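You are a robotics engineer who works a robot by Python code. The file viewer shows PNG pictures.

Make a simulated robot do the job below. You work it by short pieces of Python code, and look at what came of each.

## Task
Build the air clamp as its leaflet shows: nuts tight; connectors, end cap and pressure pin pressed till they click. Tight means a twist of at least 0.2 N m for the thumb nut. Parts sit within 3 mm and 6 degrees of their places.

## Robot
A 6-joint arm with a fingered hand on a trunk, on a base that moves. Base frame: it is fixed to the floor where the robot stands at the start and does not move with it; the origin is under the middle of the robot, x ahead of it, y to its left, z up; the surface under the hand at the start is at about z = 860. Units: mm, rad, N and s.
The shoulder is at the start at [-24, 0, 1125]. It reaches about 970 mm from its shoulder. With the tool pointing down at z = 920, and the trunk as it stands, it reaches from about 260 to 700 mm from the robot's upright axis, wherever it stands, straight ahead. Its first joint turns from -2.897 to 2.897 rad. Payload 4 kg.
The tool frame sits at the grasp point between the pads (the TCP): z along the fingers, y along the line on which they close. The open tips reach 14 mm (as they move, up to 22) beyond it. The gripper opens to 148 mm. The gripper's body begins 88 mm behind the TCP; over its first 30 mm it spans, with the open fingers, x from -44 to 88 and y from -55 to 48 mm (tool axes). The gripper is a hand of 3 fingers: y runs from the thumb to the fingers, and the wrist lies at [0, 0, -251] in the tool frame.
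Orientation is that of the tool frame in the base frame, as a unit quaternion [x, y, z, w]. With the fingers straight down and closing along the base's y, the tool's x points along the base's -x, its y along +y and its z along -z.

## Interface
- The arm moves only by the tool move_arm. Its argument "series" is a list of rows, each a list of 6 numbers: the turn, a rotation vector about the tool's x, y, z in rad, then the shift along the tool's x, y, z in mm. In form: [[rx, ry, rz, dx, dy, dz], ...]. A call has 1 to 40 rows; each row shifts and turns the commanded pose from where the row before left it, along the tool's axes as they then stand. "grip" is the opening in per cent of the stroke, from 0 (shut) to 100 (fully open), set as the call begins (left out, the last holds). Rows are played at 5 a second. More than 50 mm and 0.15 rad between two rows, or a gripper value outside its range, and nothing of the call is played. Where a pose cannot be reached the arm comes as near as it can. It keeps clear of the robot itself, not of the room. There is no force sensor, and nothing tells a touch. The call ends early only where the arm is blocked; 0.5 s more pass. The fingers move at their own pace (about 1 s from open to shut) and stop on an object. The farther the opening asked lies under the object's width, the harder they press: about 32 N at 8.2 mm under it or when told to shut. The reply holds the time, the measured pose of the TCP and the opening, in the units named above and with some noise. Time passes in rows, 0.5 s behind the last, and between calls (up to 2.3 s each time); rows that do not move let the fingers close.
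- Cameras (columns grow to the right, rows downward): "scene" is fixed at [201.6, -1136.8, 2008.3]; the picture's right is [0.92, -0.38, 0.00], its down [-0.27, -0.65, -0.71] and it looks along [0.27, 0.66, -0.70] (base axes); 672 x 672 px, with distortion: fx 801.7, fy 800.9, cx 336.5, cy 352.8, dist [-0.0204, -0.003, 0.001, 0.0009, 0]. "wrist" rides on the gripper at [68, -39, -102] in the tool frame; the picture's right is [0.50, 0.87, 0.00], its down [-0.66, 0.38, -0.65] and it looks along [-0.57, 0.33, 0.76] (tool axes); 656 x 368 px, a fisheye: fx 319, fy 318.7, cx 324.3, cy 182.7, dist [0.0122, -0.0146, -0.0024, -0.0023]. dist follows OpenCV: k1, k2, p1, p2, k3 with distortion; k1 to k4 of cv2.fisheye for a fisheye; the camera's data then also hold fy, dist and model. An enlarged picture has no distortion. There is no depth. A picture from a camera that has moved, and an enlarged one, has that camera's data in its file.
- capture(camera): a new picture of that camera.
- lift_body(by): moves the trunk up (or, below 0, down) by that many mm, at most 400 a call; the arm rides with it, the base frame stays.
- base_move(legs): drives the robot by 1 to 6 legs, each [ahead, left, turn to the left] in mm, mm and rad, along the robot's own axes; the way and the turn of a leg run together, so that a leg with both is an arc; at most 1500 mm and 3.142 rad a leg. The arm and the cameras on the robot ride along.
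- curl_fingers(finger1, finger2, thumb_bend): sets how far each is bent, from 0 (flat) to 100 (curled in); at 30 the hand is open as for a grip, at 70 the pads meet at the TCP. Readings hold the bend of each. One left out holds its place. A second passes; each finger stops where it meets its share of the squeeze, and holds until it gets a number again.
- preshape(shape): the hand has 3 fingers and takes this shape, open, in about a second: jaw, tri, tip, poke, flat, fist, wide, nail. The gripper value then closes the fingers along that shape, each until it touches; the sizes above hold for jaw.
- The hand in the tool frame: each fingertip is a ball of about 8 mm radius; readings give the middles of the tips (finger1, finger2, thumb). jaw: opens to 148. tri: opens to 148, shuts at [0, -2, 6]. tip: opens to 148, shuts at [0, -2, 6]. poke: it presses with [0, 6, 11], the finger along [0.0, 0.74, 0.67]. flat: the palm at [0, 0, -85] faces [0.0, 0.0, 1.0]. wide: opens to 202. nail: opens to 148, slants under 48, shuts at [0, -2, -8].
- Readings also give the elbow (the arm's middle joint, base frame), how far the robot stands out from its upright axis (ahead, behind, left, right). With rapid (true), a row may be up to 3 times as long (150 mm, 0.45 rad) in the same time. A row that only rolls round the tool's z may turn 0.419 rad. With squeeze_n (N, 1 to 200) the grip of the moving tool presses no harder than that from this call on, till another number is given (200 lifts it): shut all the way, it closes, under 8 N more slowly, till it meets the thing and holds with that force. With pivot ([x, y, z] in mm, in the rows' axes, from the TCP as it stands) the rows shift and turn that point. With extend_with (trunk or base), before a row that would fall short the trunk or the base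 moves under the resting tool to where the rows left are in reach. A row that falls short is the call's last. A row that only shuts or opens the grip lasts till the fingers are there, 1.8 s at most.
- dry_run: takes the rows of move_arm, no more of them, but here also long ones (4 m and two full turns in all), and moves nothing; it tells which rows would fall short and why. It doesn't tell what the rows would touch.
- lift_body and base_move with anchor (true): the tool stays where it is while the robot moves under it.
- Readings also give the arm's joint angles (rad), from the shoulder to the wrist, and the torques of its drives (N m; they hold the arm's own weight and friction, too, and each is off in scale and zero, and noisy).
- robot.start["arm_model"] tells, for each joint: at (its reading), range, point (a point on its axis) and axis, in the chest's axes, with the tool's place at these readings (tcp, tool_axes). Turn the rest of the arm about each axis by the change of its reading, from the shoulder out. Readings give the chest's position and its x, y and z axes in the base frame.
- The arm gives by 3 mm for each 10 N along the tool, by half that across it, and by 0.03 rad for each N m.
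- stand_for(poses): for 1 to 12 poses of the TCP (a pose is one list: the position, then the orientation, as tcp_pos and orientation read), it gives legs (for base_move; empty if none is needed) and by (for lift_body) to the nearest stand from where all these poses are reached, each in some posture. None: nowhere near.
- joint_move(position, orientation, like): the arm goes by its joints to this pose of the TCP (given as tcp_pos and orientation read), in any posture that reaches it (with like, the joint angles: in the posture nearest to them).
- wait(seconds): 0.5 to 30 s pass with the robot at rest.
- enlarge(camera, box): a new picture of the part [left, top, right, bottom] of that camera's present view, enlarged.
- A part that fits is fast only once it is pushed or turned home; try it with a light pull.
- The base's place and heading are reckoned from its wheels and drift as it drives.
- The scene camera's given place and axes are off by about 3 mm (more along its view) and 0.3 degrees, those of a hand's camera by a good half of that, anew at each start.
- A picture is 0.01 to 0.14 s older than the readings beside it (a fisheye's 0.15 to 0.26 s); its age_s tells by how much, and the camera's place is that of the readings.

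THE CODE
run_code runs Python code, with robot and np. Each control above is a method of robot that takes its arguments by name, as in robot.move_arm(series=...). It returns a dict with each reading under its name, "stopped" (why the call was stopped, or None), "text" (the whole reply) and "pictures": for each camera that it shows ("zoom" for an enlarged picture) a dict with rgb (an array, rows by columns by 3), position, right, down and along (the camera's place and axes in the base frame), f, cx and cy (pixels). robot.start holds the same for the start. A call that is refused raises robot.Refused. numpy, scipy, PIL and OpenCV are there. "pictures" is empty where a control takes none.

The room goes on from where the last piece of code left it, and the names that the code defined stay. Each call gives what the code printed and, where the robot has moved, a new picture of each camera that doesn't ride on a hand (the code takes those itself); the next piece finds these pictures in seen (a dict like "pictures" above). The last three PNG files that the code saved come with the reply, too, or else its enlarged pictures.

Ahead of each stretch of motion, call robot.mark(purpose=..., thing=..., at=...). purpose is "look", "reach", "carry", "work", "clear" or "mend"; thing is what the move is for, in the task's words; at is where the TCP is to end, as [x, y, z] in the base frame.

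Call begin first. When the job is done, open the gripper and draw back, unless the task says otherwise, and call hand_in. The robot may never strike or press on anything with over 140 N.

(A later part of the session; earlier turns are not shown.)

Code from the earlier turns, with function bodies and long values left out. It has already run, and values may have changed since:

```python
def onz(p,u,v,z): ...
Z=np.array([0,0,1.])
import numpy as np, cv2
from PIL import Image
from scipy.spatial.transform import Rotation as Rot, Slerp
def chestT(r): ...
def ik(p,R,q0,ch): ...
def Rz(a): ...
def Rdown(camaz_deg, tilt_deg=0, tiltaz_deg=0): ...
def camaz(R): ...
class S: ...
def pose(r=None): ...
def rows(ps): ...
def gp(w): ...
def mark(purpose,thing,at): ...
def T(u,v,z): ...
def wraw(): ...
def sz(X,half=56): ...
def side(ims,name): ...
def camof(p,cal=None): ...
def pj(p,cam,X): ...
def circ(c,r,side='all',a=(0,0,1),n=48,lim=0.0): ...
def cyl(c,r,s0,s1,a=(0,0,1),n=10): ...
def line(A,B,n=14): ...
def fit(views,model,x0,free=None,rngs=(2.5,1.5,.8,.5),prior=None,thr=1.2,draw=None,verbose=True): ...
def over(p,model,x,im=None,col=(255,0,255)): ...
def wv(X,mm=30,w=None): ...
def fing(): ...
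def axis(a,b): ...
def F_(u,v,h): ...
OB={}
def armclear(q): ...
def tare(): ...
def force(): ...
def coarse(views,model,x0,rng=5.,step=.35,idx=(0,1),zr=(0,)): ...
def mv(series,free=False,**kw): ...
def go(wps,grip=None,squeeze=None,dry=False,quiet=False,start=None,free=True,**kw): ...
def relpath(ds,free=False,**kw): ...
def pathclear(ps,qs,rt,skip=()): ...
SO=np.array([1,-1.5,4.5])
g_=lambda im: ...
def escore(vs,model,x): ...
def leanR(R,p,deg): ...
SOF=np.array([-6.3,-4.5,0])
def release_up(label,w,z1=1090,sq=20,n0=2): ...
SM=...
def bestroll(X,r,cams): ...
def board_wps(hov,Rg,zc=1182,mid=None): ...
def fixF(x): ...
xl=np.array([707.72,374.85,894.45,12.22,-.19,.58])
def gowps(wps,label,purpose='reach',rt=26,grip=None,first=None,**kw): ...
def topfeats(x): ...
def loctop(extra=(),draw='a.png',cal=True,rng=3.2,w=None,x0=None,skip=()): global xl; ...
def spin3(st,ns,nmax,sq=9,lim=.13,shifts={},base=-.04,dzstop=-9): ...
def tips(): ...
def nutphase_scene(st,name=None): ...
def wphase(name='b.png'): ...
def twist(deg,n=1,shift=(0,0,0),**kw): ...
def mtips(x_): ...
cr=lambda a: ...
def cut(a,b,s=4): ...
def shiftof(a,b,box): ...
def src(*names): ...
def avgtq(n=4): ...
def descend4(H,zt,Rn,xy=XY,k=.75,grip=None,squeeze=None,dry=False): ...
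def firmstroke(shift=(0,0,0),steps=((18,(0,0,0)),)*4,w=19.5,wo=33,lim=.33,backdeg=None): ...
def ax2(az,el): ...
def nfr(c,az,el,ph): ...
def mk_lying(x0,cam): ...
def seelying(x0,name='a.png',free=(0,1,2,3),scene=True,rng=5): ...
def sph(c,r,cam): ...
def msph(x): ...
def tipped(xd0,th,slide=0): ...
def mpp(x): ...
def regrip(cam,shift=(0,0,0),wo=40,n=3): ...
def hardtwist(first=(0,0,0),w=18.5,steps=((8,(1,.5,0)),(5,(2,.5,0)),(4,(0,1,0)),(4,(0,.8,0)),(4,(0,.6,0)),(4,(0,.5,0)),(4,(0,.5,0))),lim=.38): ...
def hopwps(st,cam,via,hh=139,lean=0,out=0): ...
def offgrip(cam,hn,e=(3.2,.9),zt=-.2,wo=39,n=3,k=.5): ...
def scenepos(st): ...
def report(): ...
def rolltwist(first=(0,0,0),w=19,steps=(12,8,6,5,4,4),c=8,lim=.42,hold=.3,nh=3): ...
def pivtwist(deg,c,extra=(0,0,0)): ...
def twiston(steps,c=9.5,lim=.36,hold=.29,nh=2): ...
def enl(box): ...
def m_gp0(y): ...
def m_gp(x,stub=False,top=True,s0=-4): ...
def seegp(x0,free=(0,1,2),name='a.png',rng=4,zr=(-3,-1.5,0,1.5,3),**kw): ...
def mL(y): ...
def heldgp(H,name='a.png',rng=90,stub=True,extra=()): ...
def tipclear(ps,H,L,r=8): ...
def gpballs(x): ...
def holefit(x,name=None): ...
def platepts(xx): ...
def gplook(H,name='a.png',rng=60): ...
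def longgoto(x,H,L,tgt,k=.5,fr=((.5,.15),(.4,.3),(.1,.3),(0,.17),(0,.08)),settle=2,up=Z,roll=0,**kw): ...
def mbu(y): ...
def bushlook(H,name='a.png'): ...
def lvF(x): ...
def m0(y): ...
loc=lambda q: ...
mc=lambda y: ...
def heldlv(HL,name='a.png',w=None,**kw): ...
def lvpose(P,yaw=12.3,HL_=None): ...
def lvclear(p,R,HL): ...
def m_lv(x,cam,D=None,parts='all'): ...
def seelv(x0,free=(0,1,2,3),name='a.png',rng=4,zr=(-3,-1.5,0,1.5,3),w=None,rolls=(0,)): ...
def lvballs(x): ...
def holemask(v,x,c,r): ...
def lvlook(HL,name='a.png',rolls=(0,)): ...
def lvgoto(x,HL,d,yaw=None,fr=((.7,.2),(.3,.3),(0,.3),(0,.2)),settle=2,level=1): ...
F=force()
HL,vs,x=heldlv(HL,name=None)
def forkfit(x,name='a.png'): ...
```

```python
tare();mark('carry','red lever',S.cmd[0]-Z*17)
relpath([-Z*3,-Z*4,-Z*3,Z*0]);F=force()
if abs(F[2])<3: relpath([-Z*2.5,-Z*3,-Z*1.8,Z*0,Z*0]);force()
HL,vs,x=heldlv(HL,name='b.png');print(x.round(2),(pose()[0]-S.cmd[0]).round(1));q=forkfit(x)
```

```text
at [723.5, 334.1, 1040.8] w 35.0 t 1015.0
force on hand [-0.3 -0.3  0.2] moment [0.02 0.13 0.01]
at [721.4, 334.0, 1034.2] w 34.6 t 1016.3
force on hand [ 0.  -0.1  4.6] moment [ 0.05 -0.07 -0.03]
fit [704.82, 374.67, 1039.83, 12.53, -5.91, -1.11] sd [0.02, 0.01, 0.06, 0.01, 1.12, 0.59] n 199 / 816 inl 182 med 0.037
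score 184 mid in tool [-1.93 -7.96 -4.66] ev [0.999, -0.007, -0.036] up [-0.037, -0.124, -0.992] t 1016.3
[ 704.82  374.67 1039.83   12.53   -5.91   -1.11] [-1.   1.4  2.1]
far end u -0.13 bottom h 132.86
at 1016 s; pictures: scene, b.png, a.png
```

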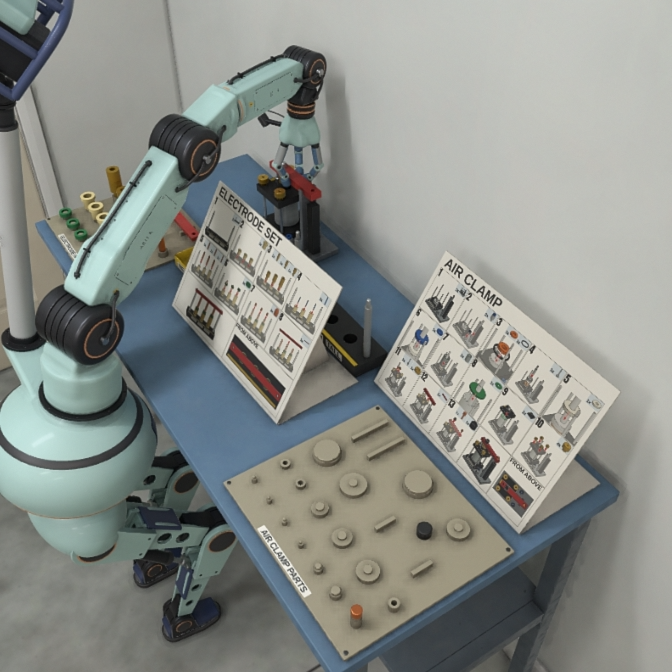

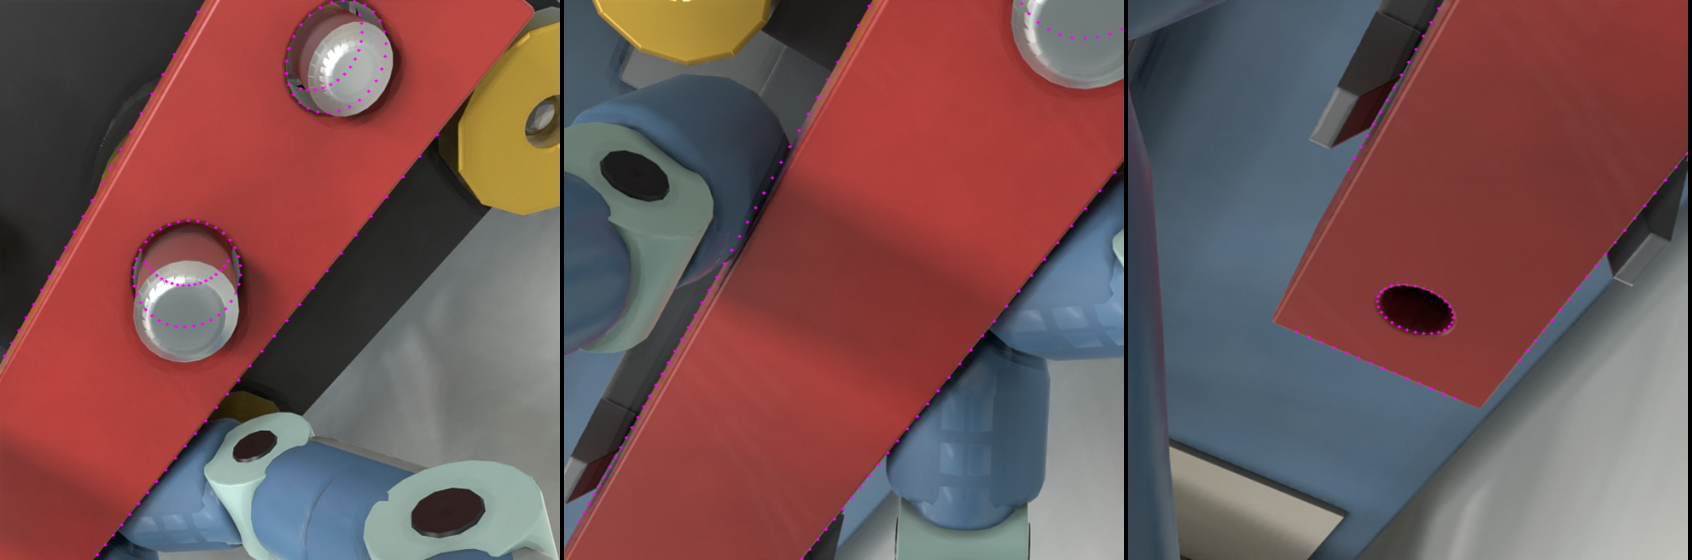

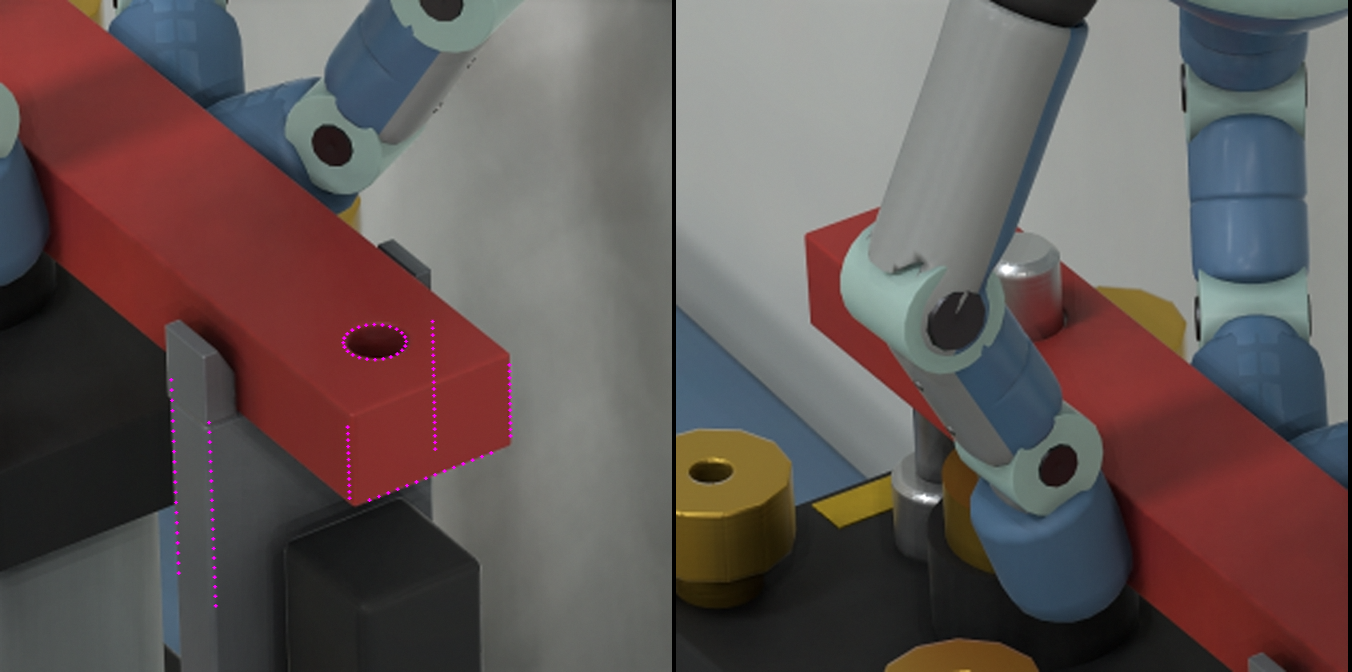

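```python
r=release_up('red lever',53,1072,sq=14,n0=3)
OB['lever']=np.array([[u,v,h,4] for u in (-10,0,10) for v in np.arange(-128,37,4.) for h in (134.5,142.5)])
side([sz(F_(0,-45,135)-SO+SOF,44),sz(F_(0,8,145)-SO+SOF,16)],'a.png')
HL,vs,x=seelv(x,free=range(6),name='b.png',rng=2.5);print(x.round(2))
```

```text
fit [707.24, 374.9, 1042.68, 12.27, -5.34, -5.58] sd [0.03, 0.02, 0.08, 0.01, 1.1, 0.77] n 222 / 816 inl 202 med 0.031
score 217 mid in tool [ 0.17 -3.32 30.13] ev [0.999, -0.005, -0.038] up [-0.039, -0.124, -0.992] t 1018.9
[ 707.24  374.9  1042.68   12.27   -5.34   -5.58]
at 1019 s; pictures: scene, a.png, b.png
```

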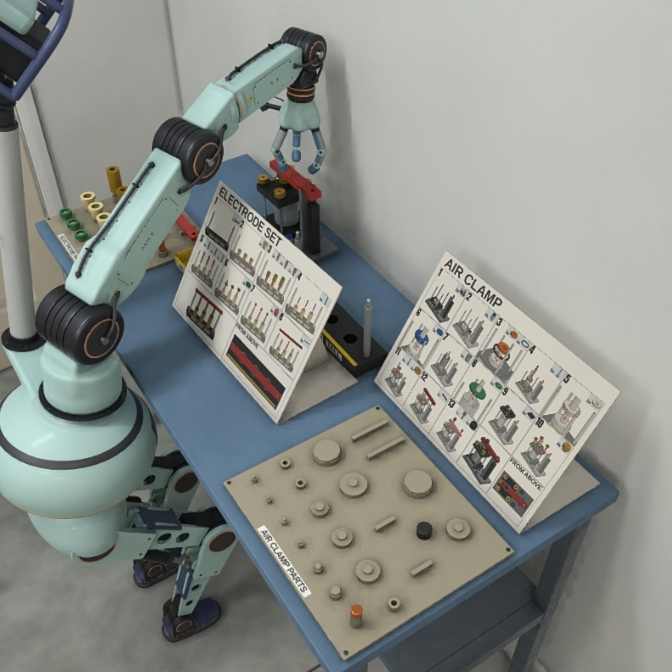

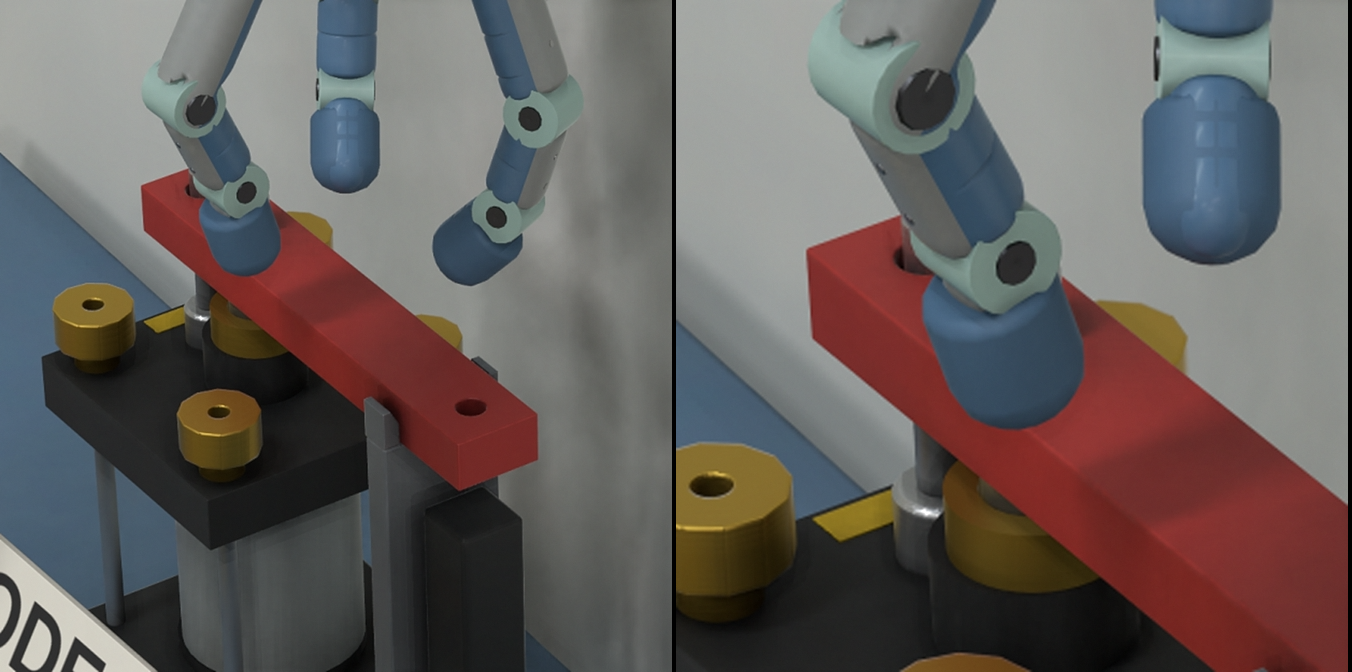

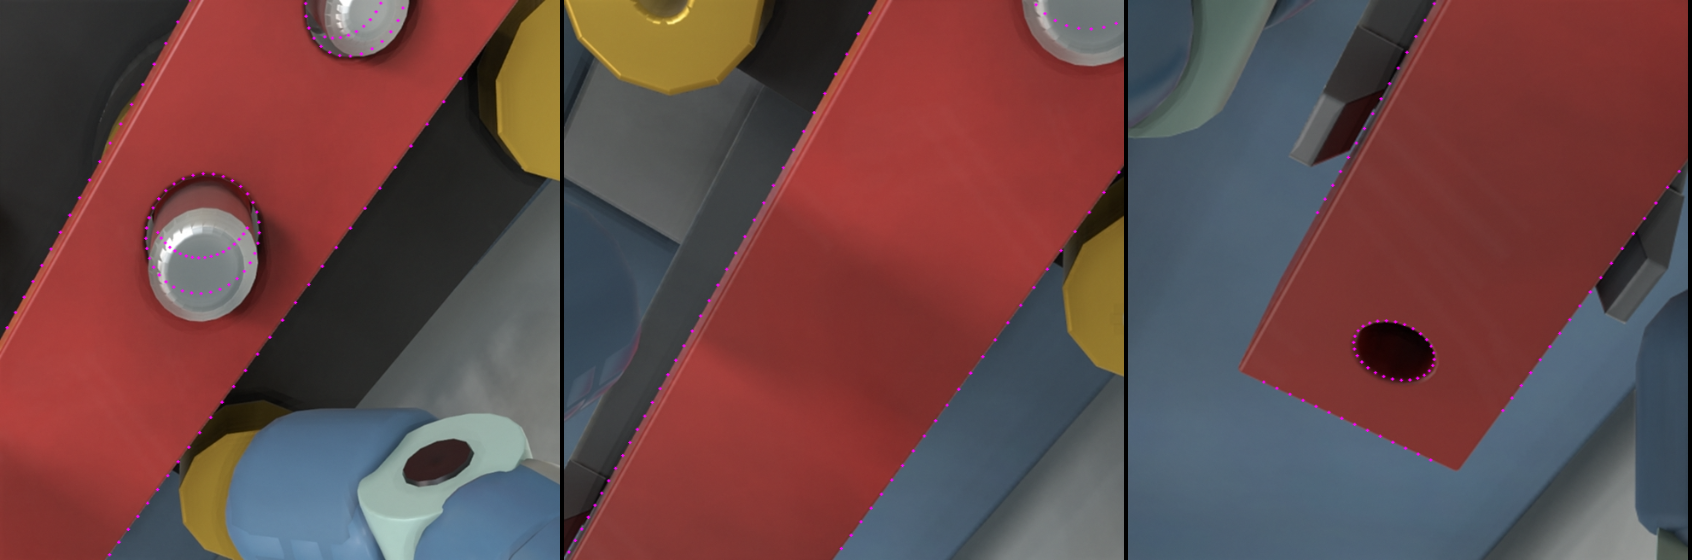

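View /workdir/runs/start0/leaf.png

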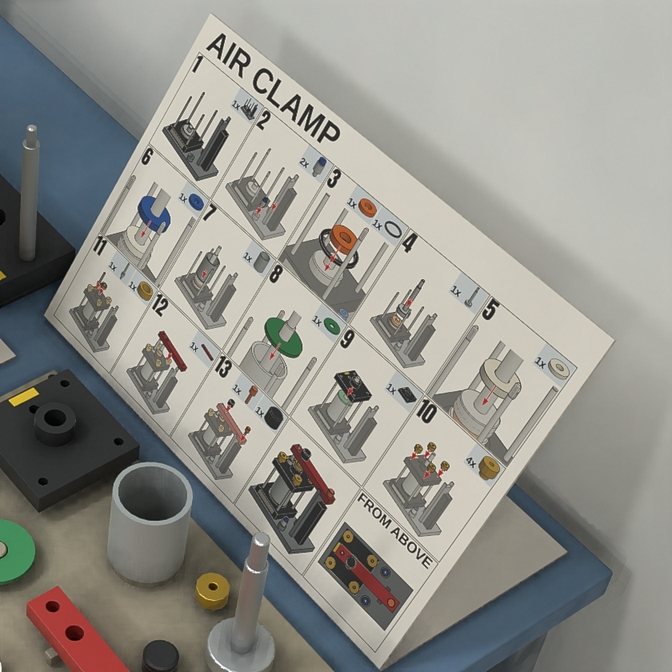

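```python
import linecache
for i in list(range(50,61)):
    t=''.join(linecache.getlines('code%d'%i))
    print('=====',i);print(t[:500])
cap0=np.array([617.4,-515.8,876.]);pp0=np.array([448,-620,895.])
side([sz(cap0-SO,45),sz(pp0-SO,45),sz(F_(0,-40,130)-SO+SOF,110)],'a.png')
```

```text
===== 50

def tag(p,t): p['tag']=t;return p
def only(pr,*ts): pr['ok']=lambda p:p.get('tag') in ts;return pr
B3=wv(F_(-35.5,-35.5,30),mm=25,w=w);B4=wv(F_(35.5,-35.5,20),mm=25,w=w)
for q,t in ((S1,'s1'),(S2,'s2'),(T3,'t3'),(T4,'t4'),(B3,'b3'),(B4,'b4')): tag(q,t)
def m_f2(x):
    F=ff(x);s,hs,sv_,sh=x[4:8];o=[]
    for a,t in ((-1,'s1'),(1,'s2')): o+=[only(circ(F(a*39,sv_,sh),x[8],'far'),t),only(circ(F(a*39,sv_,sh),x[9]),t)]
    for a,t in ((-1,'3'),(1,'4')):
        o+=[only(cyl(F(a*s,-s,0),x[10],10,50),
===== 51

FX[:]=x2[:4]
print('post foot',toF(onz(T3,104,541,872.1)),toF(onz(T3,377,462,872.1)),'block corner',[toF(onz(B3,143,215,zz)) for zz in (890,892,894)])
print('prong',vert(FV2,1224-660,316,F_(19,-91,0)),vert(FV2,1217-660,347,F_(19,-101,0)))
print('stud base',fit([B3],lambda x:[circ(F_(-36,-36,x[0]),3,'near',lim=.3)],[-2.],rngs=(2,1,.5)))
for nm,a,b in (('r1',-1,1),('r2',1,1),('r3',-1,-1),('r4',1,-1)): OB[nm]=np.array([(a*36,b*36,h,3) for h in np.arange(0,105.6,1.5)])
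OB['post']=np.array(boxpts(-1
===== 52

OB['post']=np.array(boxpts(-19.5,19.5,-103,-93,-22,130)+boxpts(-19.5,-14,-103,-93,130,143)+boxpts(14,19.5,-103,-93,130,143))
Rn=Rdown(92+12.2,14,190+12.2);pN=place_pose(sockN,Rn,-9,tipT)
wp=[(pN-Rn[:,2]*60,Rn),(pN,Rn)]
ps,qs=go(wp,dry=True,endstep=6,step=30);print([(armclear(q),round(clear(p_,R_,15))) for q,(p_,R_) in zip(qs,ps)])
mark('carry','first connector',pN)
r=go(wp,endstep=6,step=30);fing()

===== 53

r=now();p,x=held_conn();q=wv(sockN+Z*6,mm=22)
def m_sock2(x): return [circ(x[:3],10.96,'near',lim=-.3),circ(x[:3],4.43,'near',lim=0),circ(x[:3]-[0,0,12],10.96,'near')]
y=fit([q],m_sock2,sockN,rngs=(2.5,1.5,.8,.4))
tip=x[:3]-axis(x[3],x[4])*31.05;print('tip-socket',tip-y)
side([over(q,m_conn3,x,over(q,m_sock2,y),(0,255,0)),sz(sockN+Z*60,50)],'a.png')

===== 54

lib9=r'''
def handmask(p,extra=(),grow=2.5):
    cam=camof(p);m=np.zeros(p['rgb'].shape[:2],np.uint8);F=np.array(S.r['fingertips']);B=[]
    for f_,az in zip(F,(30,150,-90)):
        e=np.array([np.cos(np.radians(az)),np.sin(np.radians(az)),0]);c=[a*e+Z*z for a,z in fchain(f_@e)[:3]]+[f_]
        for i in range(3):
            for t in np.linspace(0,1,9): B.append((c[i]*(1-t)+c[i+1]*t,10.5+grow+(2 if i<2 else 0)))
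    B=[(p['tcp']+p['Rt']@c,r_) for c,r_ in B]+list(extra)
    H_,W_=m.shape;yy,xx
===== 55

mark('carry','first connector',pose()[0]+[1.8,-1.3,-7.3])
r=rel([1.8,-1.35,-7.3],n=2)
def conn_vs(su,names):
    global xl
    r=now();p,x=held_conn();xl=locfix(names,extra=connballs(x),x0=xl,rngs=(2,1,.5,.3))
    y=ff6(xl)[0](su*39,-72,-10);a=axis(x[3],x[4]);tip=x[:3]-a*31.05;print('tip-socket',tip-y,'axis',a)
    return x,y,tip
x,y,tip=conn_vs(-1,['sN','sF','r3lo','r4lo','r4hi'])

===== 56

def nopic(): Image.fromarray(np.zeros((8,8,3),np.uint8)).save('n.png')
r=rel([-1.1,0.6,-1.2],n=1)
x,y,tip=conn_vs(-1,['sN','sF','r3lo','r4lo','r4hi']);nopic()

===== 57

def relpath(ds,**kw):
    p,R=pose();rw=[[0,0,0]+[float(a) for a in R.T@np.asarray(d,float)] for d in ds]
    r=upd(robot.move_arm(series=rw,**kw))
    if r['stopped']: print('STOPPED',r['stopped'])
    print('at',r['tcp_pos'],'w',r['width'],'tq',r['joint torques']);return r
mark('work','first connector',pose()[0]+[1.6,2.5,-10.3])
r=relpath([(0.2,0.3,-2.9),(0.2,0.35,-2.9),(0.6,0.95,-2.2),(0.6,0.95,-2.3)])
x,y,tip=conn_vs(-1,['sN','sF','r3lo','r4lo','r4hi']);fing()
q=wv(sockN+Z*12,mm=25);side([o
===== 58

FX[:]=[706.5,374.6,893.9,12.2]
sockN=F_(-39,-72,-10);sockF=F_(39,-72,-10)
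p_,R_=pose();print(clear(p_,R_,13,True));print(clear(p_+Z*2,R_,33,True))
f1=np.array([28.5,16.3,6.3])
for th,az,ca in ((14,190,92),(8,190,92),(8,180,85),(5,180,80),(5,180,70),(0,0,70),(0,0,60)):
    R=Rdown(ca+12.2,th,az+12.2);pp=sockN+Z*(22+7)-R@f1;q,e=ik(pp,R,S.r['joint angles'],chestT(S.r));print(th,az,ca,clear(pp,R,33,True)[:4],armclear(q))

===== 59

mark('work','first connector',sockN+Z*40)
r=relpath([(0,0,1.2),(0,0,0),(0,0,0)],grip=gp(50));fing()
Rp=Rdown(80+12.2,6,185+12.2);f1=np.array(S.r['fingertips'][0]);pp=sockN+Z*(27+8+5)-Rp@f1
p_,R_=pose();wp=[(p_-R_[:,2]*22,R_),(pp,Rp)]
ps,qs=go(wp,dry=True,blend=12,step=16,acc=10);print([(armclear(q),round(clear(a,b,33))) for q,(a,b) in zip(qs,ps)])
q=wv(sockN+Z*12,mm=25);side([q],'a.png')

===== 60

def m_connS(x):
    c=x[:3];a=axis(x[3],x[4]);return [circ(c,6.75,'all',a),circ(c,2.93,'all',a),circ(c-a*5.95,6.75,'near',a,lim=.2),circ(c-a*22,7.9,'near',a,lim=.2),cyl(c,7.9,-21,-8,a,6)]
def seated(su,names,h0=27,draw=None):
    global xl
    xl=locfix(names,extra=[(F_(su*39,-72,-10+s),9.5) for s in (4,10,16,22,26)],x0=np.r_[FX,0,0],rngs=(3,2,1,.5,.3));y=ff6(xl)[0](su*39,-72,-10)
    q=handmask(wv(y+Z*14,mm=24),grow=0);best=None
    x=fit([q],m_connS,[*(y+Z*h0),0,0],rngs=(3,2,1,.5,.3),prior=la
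at 1019 s; pictures: none, as the robot has not moved
```

View /workdir/runs/start0/a.png

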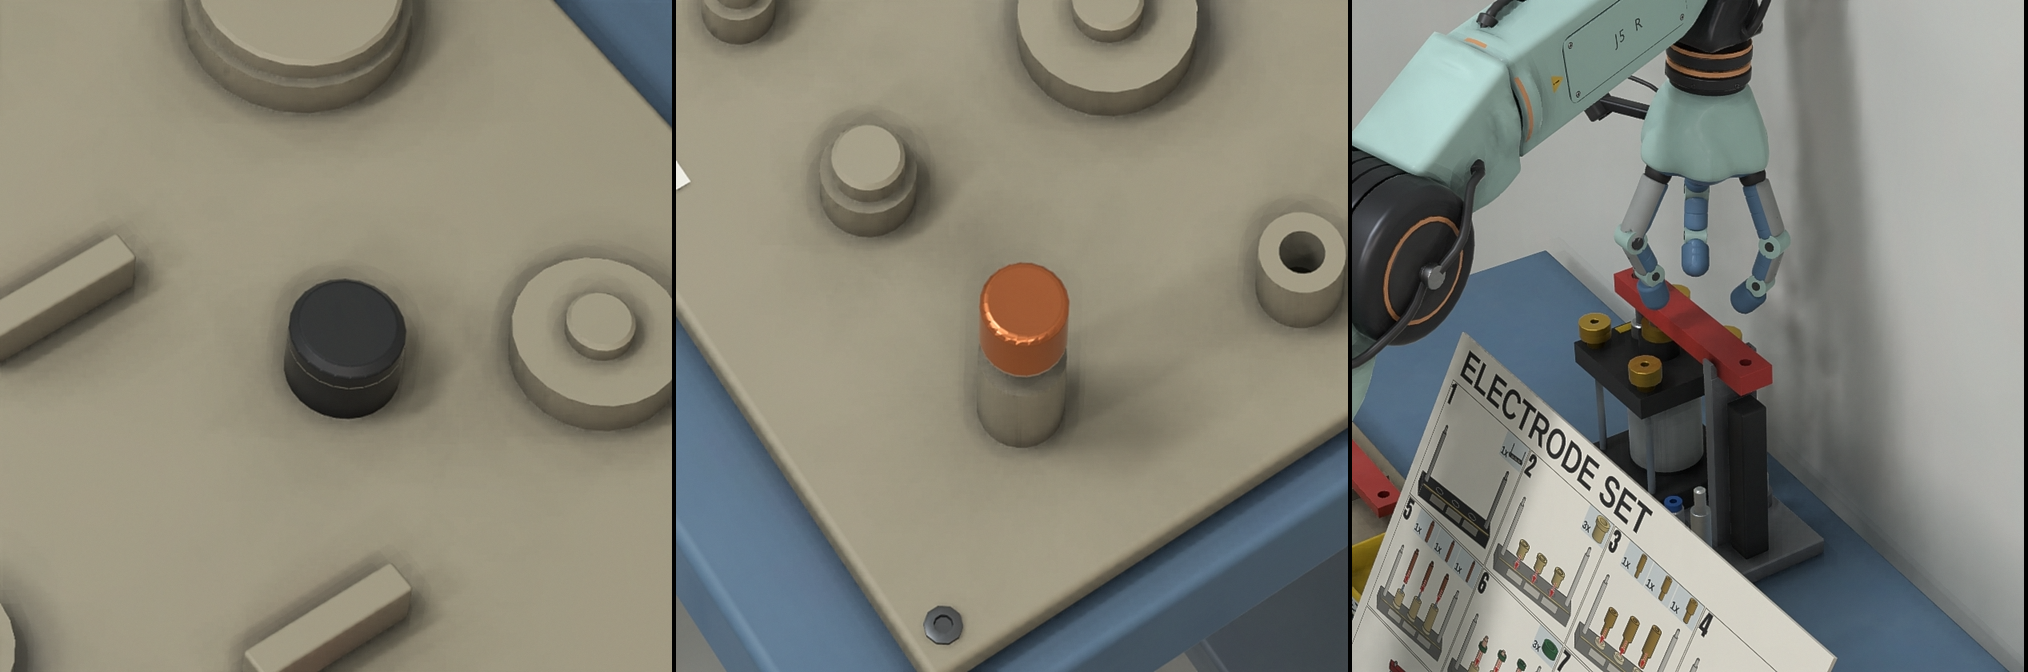

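```python
r=robot.capture(camera='scene');sc=r['pictures']['scene'];Image.fromarray(sc['rgb']).save('b.png')
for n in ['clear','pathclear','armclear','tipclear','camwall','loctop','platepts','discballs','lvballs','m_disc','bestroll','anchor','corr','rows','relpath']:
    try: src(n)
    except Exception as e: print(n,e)
print(list(OB))
```

```text
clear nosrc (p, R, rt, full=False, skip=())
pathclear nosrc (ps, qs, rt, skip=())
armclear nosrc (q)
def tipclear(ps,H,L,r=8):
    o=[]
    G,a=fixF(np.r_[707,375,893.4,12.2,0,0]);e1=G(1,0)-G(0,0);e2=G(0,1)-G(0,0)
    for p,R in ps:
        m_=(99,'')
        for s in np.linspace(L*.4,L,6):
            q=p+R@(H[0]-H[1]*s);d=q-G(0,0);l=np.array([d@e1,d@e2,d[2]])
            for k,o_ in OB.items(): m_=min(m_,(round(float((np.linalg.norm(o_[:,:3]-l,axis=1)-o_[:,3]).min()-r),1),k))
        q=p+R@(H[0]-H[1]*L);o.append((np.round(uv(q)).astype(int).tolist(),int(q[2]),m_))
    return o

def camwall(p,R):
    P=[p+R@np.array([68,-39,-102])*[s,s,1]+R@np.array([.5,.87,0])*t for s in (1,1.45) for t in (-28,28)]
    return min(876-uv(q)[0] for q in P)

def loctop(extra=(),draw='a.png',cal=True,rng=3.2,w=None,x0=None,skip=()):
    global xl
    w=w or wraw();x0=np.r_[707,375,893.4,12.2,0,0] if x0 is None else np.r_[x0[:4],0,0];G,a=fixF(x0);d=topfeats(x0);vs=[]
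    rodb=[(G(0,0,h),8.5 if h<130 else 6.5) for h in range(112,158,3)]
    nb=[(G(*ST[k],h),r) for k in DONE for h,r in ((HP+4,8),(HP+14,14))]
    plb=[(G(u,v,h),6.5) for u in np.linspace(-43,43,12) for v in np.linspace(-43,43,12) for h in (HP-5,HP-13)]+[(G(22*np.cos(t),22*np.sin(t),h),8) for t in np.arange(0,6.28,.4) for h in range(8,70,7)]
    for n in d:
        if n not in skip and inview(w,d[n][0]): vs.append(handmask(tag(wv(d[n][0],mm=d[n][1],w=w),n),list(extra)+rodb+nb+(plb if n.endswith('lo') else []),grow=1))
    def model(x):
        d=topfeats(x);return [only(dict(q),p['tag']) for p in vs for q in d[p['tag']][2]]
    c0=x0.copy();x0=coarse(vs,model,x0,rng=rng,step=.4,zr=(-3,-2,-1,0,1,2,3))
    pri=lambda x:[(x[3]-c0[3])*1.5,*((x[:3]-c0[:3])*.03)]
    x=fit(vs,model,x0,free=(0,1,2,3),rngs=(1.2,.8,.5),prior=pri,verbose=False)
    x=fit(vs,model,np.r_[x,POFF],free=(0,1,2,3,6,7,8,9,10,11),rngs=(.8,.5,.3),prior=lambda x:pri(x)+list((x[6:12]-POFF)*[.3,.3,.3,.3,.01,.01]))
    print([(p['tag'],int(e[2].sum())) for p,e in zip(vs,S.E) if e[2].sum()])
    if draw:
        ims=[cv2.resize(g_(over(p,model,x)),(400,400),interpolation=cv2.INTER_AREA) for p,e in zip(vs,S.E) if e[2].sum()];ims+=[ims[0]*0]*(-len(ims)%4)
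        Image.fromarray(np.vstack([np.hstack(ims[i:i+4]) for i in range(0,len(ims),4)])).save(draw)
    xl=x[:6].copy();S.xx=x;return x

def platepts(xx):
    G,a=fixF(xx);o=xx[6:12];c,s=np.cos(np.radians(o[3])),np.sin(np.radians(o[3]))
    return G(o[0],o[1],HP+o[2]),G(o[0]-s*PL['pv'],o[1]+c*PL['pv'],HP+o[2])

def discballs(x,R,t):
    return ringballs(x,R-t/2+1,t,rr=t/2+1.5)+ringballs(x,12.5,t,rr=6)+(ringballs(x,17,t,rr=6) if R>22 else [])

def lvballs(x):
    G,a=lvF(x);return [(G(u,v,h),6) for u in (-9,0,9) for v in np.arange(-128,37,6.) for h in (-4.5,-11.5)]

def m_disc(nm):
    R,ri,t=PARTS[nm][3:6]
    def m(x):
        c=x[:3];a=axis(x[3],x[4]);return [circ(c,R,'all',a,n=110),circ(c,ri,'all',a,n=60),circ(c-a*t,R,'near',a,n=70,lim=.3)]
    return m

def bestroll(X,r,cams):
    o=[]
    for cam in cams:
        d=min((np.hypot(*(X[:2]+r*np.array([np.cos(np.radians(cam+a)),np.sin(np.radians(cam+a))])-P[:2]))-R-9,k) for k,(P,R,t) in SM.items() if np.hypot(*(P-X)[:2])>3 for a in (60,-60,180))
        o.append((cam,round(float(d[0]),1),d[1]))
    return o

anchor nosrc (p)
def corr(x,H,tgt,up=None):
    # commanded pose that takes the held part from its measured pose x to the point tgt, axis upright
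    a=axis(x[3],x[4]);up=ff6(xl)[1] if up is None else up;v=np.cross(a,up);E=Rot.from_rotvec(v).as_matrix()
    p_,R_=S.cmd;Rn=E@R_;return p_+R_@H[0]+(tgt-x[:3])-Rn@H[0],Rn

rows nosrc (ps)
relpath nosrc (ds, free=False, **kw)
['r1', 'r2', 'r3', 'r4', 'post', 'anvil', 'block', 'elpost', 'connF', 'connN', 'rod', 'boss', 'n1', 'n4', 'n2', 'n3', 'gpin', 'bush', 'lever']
at 1019 s; pictures: b.png
```

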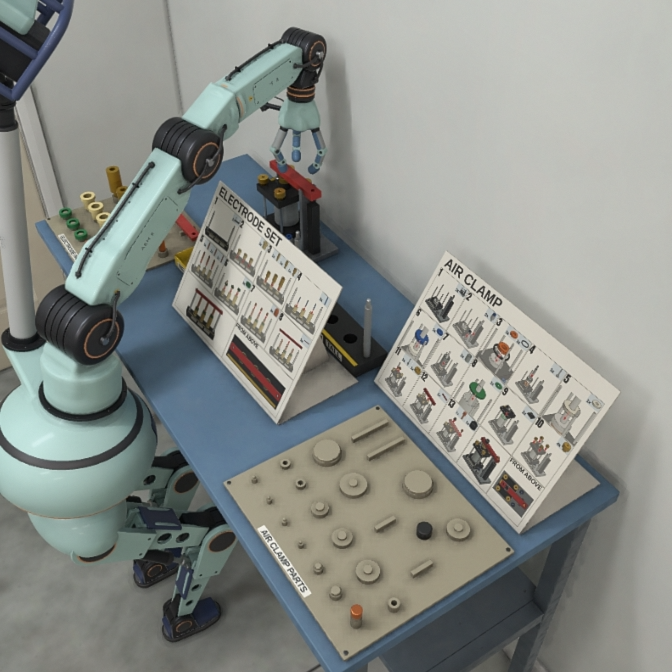

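```python
ims=[robot.enlarge(camera='scene',box=b)['pictures']['zoom'] for b in ([425,395,485,455],[452,428,512,488],[482,462,542,522])]
Image.fromarray(np.hstack([i['rgb'] for i in ims])).save('c.png')
```

```text
at 1019 s; pictures: none, as the robot has not moved
```

View /workdir/runs/start0/c.png

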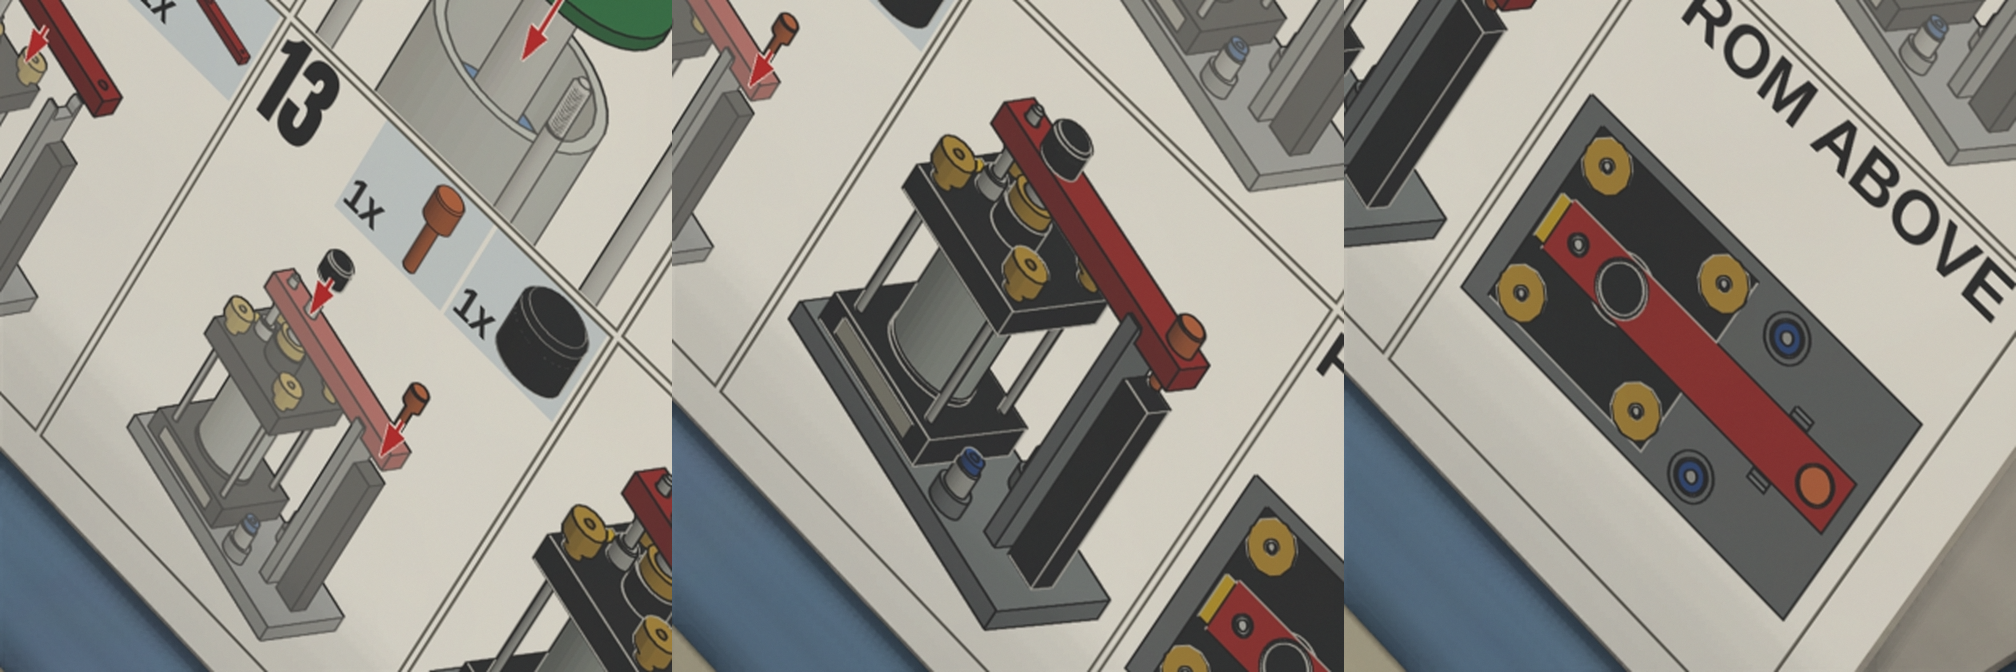

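```python
zc=sz(cap0-SO,45)
print('ped',onz(zc,596,328,874)+SO,onz(zc,512,328,874)+SO,'riserA end',onz(zc,122,250,878)+SO,'riserB',onz(zc,397,580,878)+SO,onz(zc,258,665,878)+SO)
print(SM)
p_,R_=S.cmd;print(p_,camaz(R_),S.r['joint angles'])
ch=chestT(S.r)
CAP=np.array([615.5,-515.8,884.5])
for cam in (150,165,180,195,210,225):
    o=[]
    for le in (0,2,4):
        R=leanR(Rdown(cam),CAP,le);p=CAP-R@np.array([0,0,2.2])
        q,e=ik(p,R,np.array(S.r['joint angles']),ch);o.append((le,np.round(e,1),round(armclear(q))))
    print(cam,o,np.round(q,2))
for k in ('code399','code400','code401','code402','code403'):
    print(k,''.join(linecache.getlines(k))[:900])
```

```text
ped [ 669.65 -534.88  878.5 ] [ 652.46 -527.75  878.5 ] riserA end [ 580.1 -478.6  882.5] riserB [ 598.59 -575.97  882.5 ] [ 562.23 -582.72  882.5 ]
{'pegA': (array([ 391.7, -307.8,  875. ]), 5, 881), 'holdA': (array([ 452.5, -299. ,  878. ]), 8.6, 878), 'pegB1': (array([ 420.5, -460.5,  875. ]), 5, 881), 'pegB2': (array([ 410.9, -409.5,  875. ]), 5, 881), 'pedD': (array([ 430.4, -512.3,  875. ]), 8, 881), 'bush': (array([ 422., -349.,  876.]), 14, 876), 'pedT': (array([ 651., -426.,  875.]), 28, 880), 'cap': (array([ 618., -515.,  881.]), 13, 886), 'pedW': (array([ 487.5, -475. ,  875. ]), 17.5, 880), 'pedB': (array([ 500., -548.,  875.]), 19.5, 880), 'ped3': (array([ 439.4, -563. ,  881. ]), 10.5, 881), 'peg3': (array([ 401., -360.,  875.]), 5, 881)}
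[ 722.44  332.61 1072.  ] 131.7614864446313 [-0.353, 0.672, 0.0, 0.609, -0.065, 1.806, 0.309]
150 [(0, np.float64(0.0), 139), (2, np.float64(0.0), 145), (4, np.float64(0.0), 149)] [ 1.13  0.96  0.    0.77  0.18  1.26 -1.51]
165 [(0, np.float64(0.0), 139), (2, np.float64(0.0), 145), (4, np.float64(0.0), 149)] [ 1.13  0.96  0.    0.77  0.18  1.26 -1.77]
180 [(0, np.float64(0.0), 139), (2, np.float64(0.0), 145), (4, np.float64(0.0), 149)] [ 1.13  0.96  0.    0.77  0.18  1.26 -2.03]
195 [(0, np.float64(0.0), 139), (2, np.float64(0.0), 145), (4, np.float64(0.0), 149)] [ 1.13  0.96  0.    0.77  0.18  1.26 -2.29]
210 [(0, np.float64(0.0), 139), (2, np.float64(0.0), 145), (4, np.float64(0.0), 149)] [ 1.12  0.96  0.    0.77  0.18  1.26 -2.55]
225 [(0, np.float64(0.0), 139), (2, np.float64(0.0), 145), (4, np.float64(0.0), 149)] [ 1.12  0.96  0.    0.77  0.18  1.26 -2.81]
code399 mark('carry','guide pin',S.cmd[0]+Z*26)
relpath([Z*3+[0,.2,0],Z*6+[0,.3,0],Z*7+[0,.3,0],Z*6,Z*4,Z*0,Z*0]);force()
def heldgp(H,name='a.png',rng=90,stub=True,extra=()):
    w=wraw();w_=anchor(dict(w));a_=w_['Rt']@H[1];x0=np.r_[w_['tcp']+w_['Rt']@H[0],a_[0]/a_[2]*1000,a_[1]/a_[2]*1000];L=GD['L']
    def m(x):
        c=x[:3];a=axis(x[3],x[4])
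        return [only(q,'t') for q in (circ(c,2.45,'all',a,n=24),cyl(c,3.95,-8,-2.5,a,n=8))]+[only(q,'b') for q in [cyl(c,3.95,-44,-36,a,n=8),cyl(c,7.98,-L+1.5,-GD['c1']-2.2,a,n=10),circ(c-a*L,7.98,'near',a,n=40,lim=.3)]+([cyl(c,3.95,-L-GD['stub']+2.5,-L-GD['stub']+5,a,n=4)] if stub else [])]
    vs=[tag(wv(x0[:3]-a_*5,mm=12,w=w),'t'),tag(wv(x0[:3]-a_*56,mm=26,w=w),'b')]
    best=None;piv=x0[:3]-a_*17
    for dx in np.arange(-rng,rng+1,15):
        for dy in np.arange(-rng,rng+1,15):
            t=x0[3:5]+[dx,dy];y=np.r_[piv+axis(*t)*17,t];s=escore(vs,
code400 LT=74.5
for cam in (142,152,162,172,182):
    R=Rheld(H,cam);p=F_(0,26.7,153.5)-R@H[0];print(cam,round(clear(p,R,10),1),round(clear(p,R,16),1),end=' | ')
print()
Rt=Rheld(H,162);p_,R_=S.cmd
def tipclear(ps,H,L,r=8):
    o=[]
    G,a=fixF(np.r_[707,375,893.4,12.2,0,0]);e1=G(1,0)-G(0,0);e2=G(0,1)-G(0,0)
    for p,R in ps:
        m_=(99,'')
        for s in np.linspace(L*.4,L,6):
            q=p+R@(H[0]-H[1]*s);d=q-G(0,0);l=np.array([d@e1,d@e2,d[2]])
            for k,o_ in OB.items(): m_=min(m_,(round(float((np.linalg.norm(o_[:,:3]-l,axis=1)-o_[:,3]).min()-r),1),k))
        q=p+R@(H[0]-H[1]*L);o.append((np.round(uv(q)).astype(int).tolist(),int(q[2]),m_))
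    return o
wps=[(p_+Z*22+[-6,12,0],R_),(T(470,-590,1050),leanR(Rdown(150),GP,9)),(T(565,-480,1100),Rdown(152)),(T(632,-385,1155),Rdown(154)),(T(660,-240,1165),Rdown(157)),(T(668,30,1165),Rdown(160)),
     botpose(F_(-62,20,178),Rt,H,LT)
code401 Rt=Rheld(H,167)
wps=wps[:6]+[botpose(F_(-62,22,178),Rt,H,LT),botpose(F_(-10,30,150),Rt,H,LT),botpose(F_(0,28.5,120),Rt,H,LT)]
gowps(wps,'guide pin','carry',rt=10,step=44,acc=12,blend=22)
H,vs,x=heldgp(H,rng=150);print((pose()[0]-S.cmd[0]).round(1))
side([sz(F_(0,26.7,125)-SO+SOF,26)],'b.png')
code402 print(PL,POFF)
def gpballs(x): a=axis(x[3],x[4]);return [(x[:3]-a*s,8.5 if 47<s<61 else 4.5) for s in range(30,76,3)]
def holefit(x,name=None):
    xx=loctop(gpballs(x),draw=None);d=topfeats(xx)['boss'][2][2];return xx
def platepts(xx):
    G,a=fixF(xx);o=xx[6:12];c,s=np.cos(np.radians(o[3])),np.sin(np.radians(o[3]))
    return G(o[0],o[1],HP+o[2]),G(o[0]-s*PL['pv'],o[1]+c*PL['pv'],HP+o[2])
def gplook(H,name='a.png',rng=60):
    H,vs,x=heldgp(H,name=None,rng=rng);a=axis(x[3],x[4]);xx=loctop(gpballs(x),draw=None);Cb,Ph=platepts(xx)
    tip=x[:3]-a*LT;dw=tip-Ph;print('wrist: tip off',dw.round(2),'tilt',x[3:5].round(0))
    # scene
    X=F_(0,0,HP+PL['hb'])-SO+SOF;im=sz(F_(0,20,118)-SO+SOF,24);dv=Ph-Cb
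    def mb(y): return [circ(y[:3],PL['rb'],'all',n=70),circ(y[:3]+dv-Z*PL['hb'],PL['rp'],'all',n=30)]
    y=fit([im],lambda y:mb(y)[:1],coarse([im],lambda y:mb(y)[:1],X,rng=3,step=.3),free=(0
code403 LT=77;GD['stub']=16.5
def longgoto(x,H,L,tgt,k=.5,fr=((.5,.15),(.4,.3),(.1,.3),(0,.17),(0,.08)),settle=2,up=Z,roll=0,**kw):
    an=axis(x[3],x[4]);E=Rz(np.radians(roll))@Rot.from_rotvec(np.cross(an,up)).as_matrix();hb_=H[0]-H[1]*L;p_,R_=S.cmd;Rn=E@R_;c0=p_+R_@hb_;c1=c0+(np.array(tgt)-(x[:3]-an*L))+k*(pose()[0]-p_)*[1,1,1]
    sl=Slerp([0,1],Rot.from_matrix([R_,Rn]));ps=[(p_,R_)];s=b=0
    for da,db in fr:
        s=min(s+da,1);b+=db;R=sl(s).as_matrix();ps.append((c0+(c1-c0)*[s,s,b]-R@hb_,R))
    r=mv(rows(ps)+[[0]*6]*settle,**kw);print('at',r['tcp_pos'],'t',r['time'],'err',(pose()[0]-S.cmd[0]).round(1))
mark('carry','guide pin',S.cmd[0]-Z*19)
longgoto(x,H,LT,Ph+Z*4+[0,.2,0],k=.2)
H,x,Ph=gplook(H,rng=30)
at 1019 s; pictures: 3486_zoom.png
```

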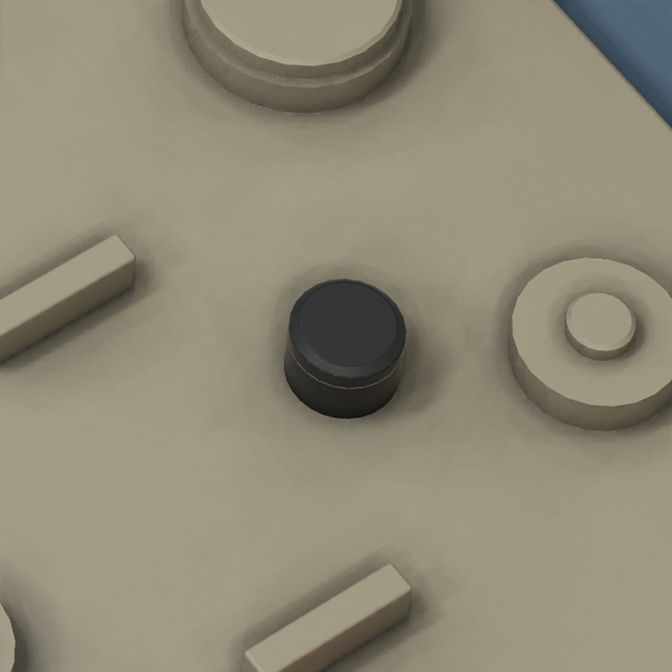

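```python
SM['pedC']=(np.array([668.,-535,875]),19.5,882);SM['riserA']=(np.array([577.,-479,875]),5,878);SM['riserB']=(np.array([594.,-577,875]),5,878)
SM['cap']=(np.array([616.,-515.8,881]),13,886)
print(bestroll(np.array([616.,-515.8,881]),27,range(95,150,10)))
Rg=leanR(Rdown(118),CAP,2);hov=CAP+Z*42
wps=board_wps(hov,Rg)
ps,qs=go(wps,dry=True,step=44,acc=12,blend=25);pathclear(ps,qs,26)
print([ (round(q[3],2),armclear(q)) for q in qs])
print(robot.start['arm_model'])
rw=rows([S.cmd]+list(ps)) if np.linalg.norm(ps[0][0]-S.cmd[0])>1e-6 else rows(list(ps))
print(len(rw))
pg=CAP-Rg@np.array([0,0,2.2])
rw2=rows([S.cmd]+[(w[0],w[1]) for w in wps]+[(pg,Rg)])
print(robot.dry_run(series=rw2)['text'][:600])
```

```text
[(95, 15.3, 'riserA'), (105, 17.0, 'pedC'), (115, 12.4, 'pedC'), (125, 8.1, 'pedC'), (135, 4.4, 'pedC'), (145, 1.6, 'pedC')]
ik err 0.0 margins [1.72, 1.01, 0.24, 2.69, 0.21, 2.07] end [1.13, 1.0, 0.0, 0.58, 0.17, 1.45, -0.93] rows 27
every row is in reach
min clear (16.1, 'lever', 'f1') at row 0 of 27 | leaflet 43.8 at 9
[(np.float64(0.62), 78.8), (np.float64(0.76), 104.5), (np.float64(0.96), 130.6), (np.float64(1.11), 105.9), (np.float64(1.23), 84.0), (np.float64(1.33), 64.2), (np.float64(1.4), 47.8), (np.float64(1.46), 44.9), (np.float64(1.49), 43.9), (np.float64(1.5), 43.8), (np.float64(1.5), 45.0), (np.float64(1.49), 47.7), (np.float64(1.45), 46.3), (np.float64(1.41), 45.2), (np.float64(1.34), 45.6), (np.float64(1.26), 45.9), (np.float64(1.17), 57.3), (np.float64(1.13), 79.6), (np.float64(1.07), 107.3), (np.float64(1.0), 136.9), (np.float64(0.89), 165.4), (np.float64(0.74), 188.5), (np.float64(0.5), 174.8), (np.float64(0.37), 164.0), (np.float64(0.28), 149.1), (np.float64(0.42), 151.8), (np.float64(0.54), 152.6), (np.float64(0.58), 151.3)]
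{'at': [-0.19548, -0.15848, 0.0, 1.88827, -0.02688, 1.28142, -1.36921], 'range': [[-2.86234, 2.86234], [-1.46608, 2.05949], [0.0, 0.0], [0.03491, 2.56563], [-2.86234, 2.86234], [-2.00713, 2.00713], [-3.00197, 3.00197]], 'point': [[30.0, 0.0, -167.5], [30.0, 0.0, 0.0], [12.6, -3.4, 110.9], [8.8, -4.2, 375.7], [121.9, 18.2, 395.7], [349.5, 63.3, 358.5], [358.8, 63.3, 289.2]], 'axis': [[0.0, 0.0, -1.0], [-0.1943, 0.9809, 0.0], [0.0, 0.0, 0.0], [-0.1943, 0.9809, 0.0], [0.9686, 0.1918, -0.1583], [-0.1984, 0.9798, -0.0266], [0.1326, -0.0001, -0.9912]], 'slides': [False, False, False, False, False, False, False], 'tcp': [382.7, 63.3, 110.1], 'tool_axes': [[-0.9912, 0.0001, -0.1326], [0.0001, 1.0, -0.0001], [0.1326, -0.0001, -0.9912]]}
27
every row is in reach
fingertips at the last pose, as now bent (base frame): [[633.0, -485.0, 880.0], [631.0, -545.0, 882.0], [581.0, -514.0, 880.0]]
at 1019 s; pictures: scene
```

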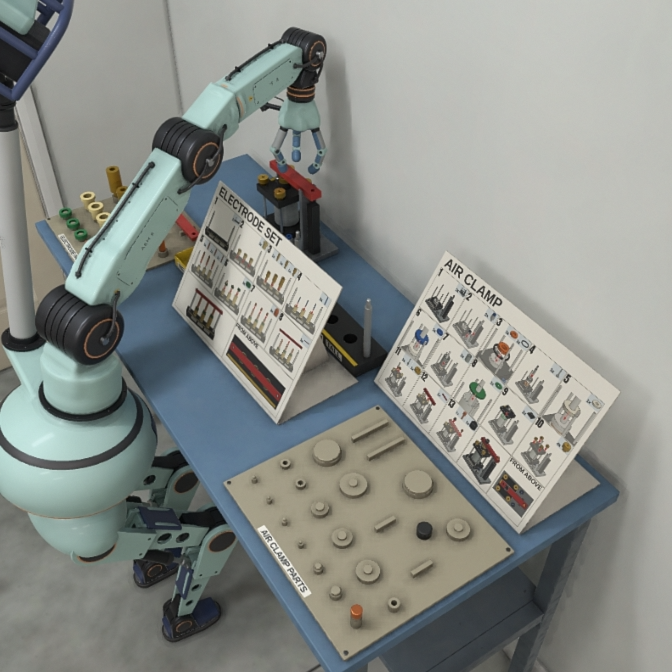

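```python
Rg=leanR(Rdown(108),CAP,2);hov=CAP+Z*38
wps=board_wps(hov,Rg,mid=T(512,-545,1062))
ps,qs=go(wps,dry=True,step=44,acc=12,blend=25);print(min(q[3] for q in qs))
gowps(wps,'end cap',grip=gp(39),blend=25);fing()
CP=dict(rt=10.85,R=12.9,c=2.3,L=18.3)
def m_cap(x,D=None):
    D=D or CP;c=x[:3];a=axis(x[3],x[4])
    return [circ(c,D['rt'],'all',a,n=70),circ(c-a*D['c'],D['R'],'far',a,n=60,lim=.2),circ(c-a*D['L'],D['R'],'near',a,n=60,lim=.2),cyl(c,D['R'],-D['L']+1.5,-D['c']-1.5,a,n=10)]
pv=wv(CAP-Z*8,mm=24)
side([g_(pv['rgb']),sz(CAP-SO+Z*15,45)],'a.png')
```

```text
ik err 0.0 margins [1.72, 1.04, 0.41, 2.69, 0.21, 2.25] end [1.13, 0.99, 0.0, 0.59, 0.17, 1.44, -0.76] rows 27
every row is in reach
0.4478919938525667
ik err 0.0 margins [1.72, 1.05, 0.37, 2.69, 0.21, 2.25] end [1.13, 0.99, 0.0, 0.59, 0.17, 1.44, -0.76] rows 26
every row is in reach
min clear (16.1, 'lever', 'f1') at row 0 of 26 | leaflet 43.7 at 8
at [ 614.1 -514.2  921.3] err [-1.4  1.6 -1.2] rot err [-0.0, -1.0, 4.0] cmd err [-0.3  0.2 -0.3] w 38.8 t 1024.5
tips [[23.7, 13.1, 6.9], [-23.9, 13.6, 6.5], [-0.1, -27.0, 6.4]] centre [-0.2  0.2  6.6] r 27.2 w 38.8 [60.0, 60.0, 60.0]
at 1025 s; pictures: scene, a.png
```

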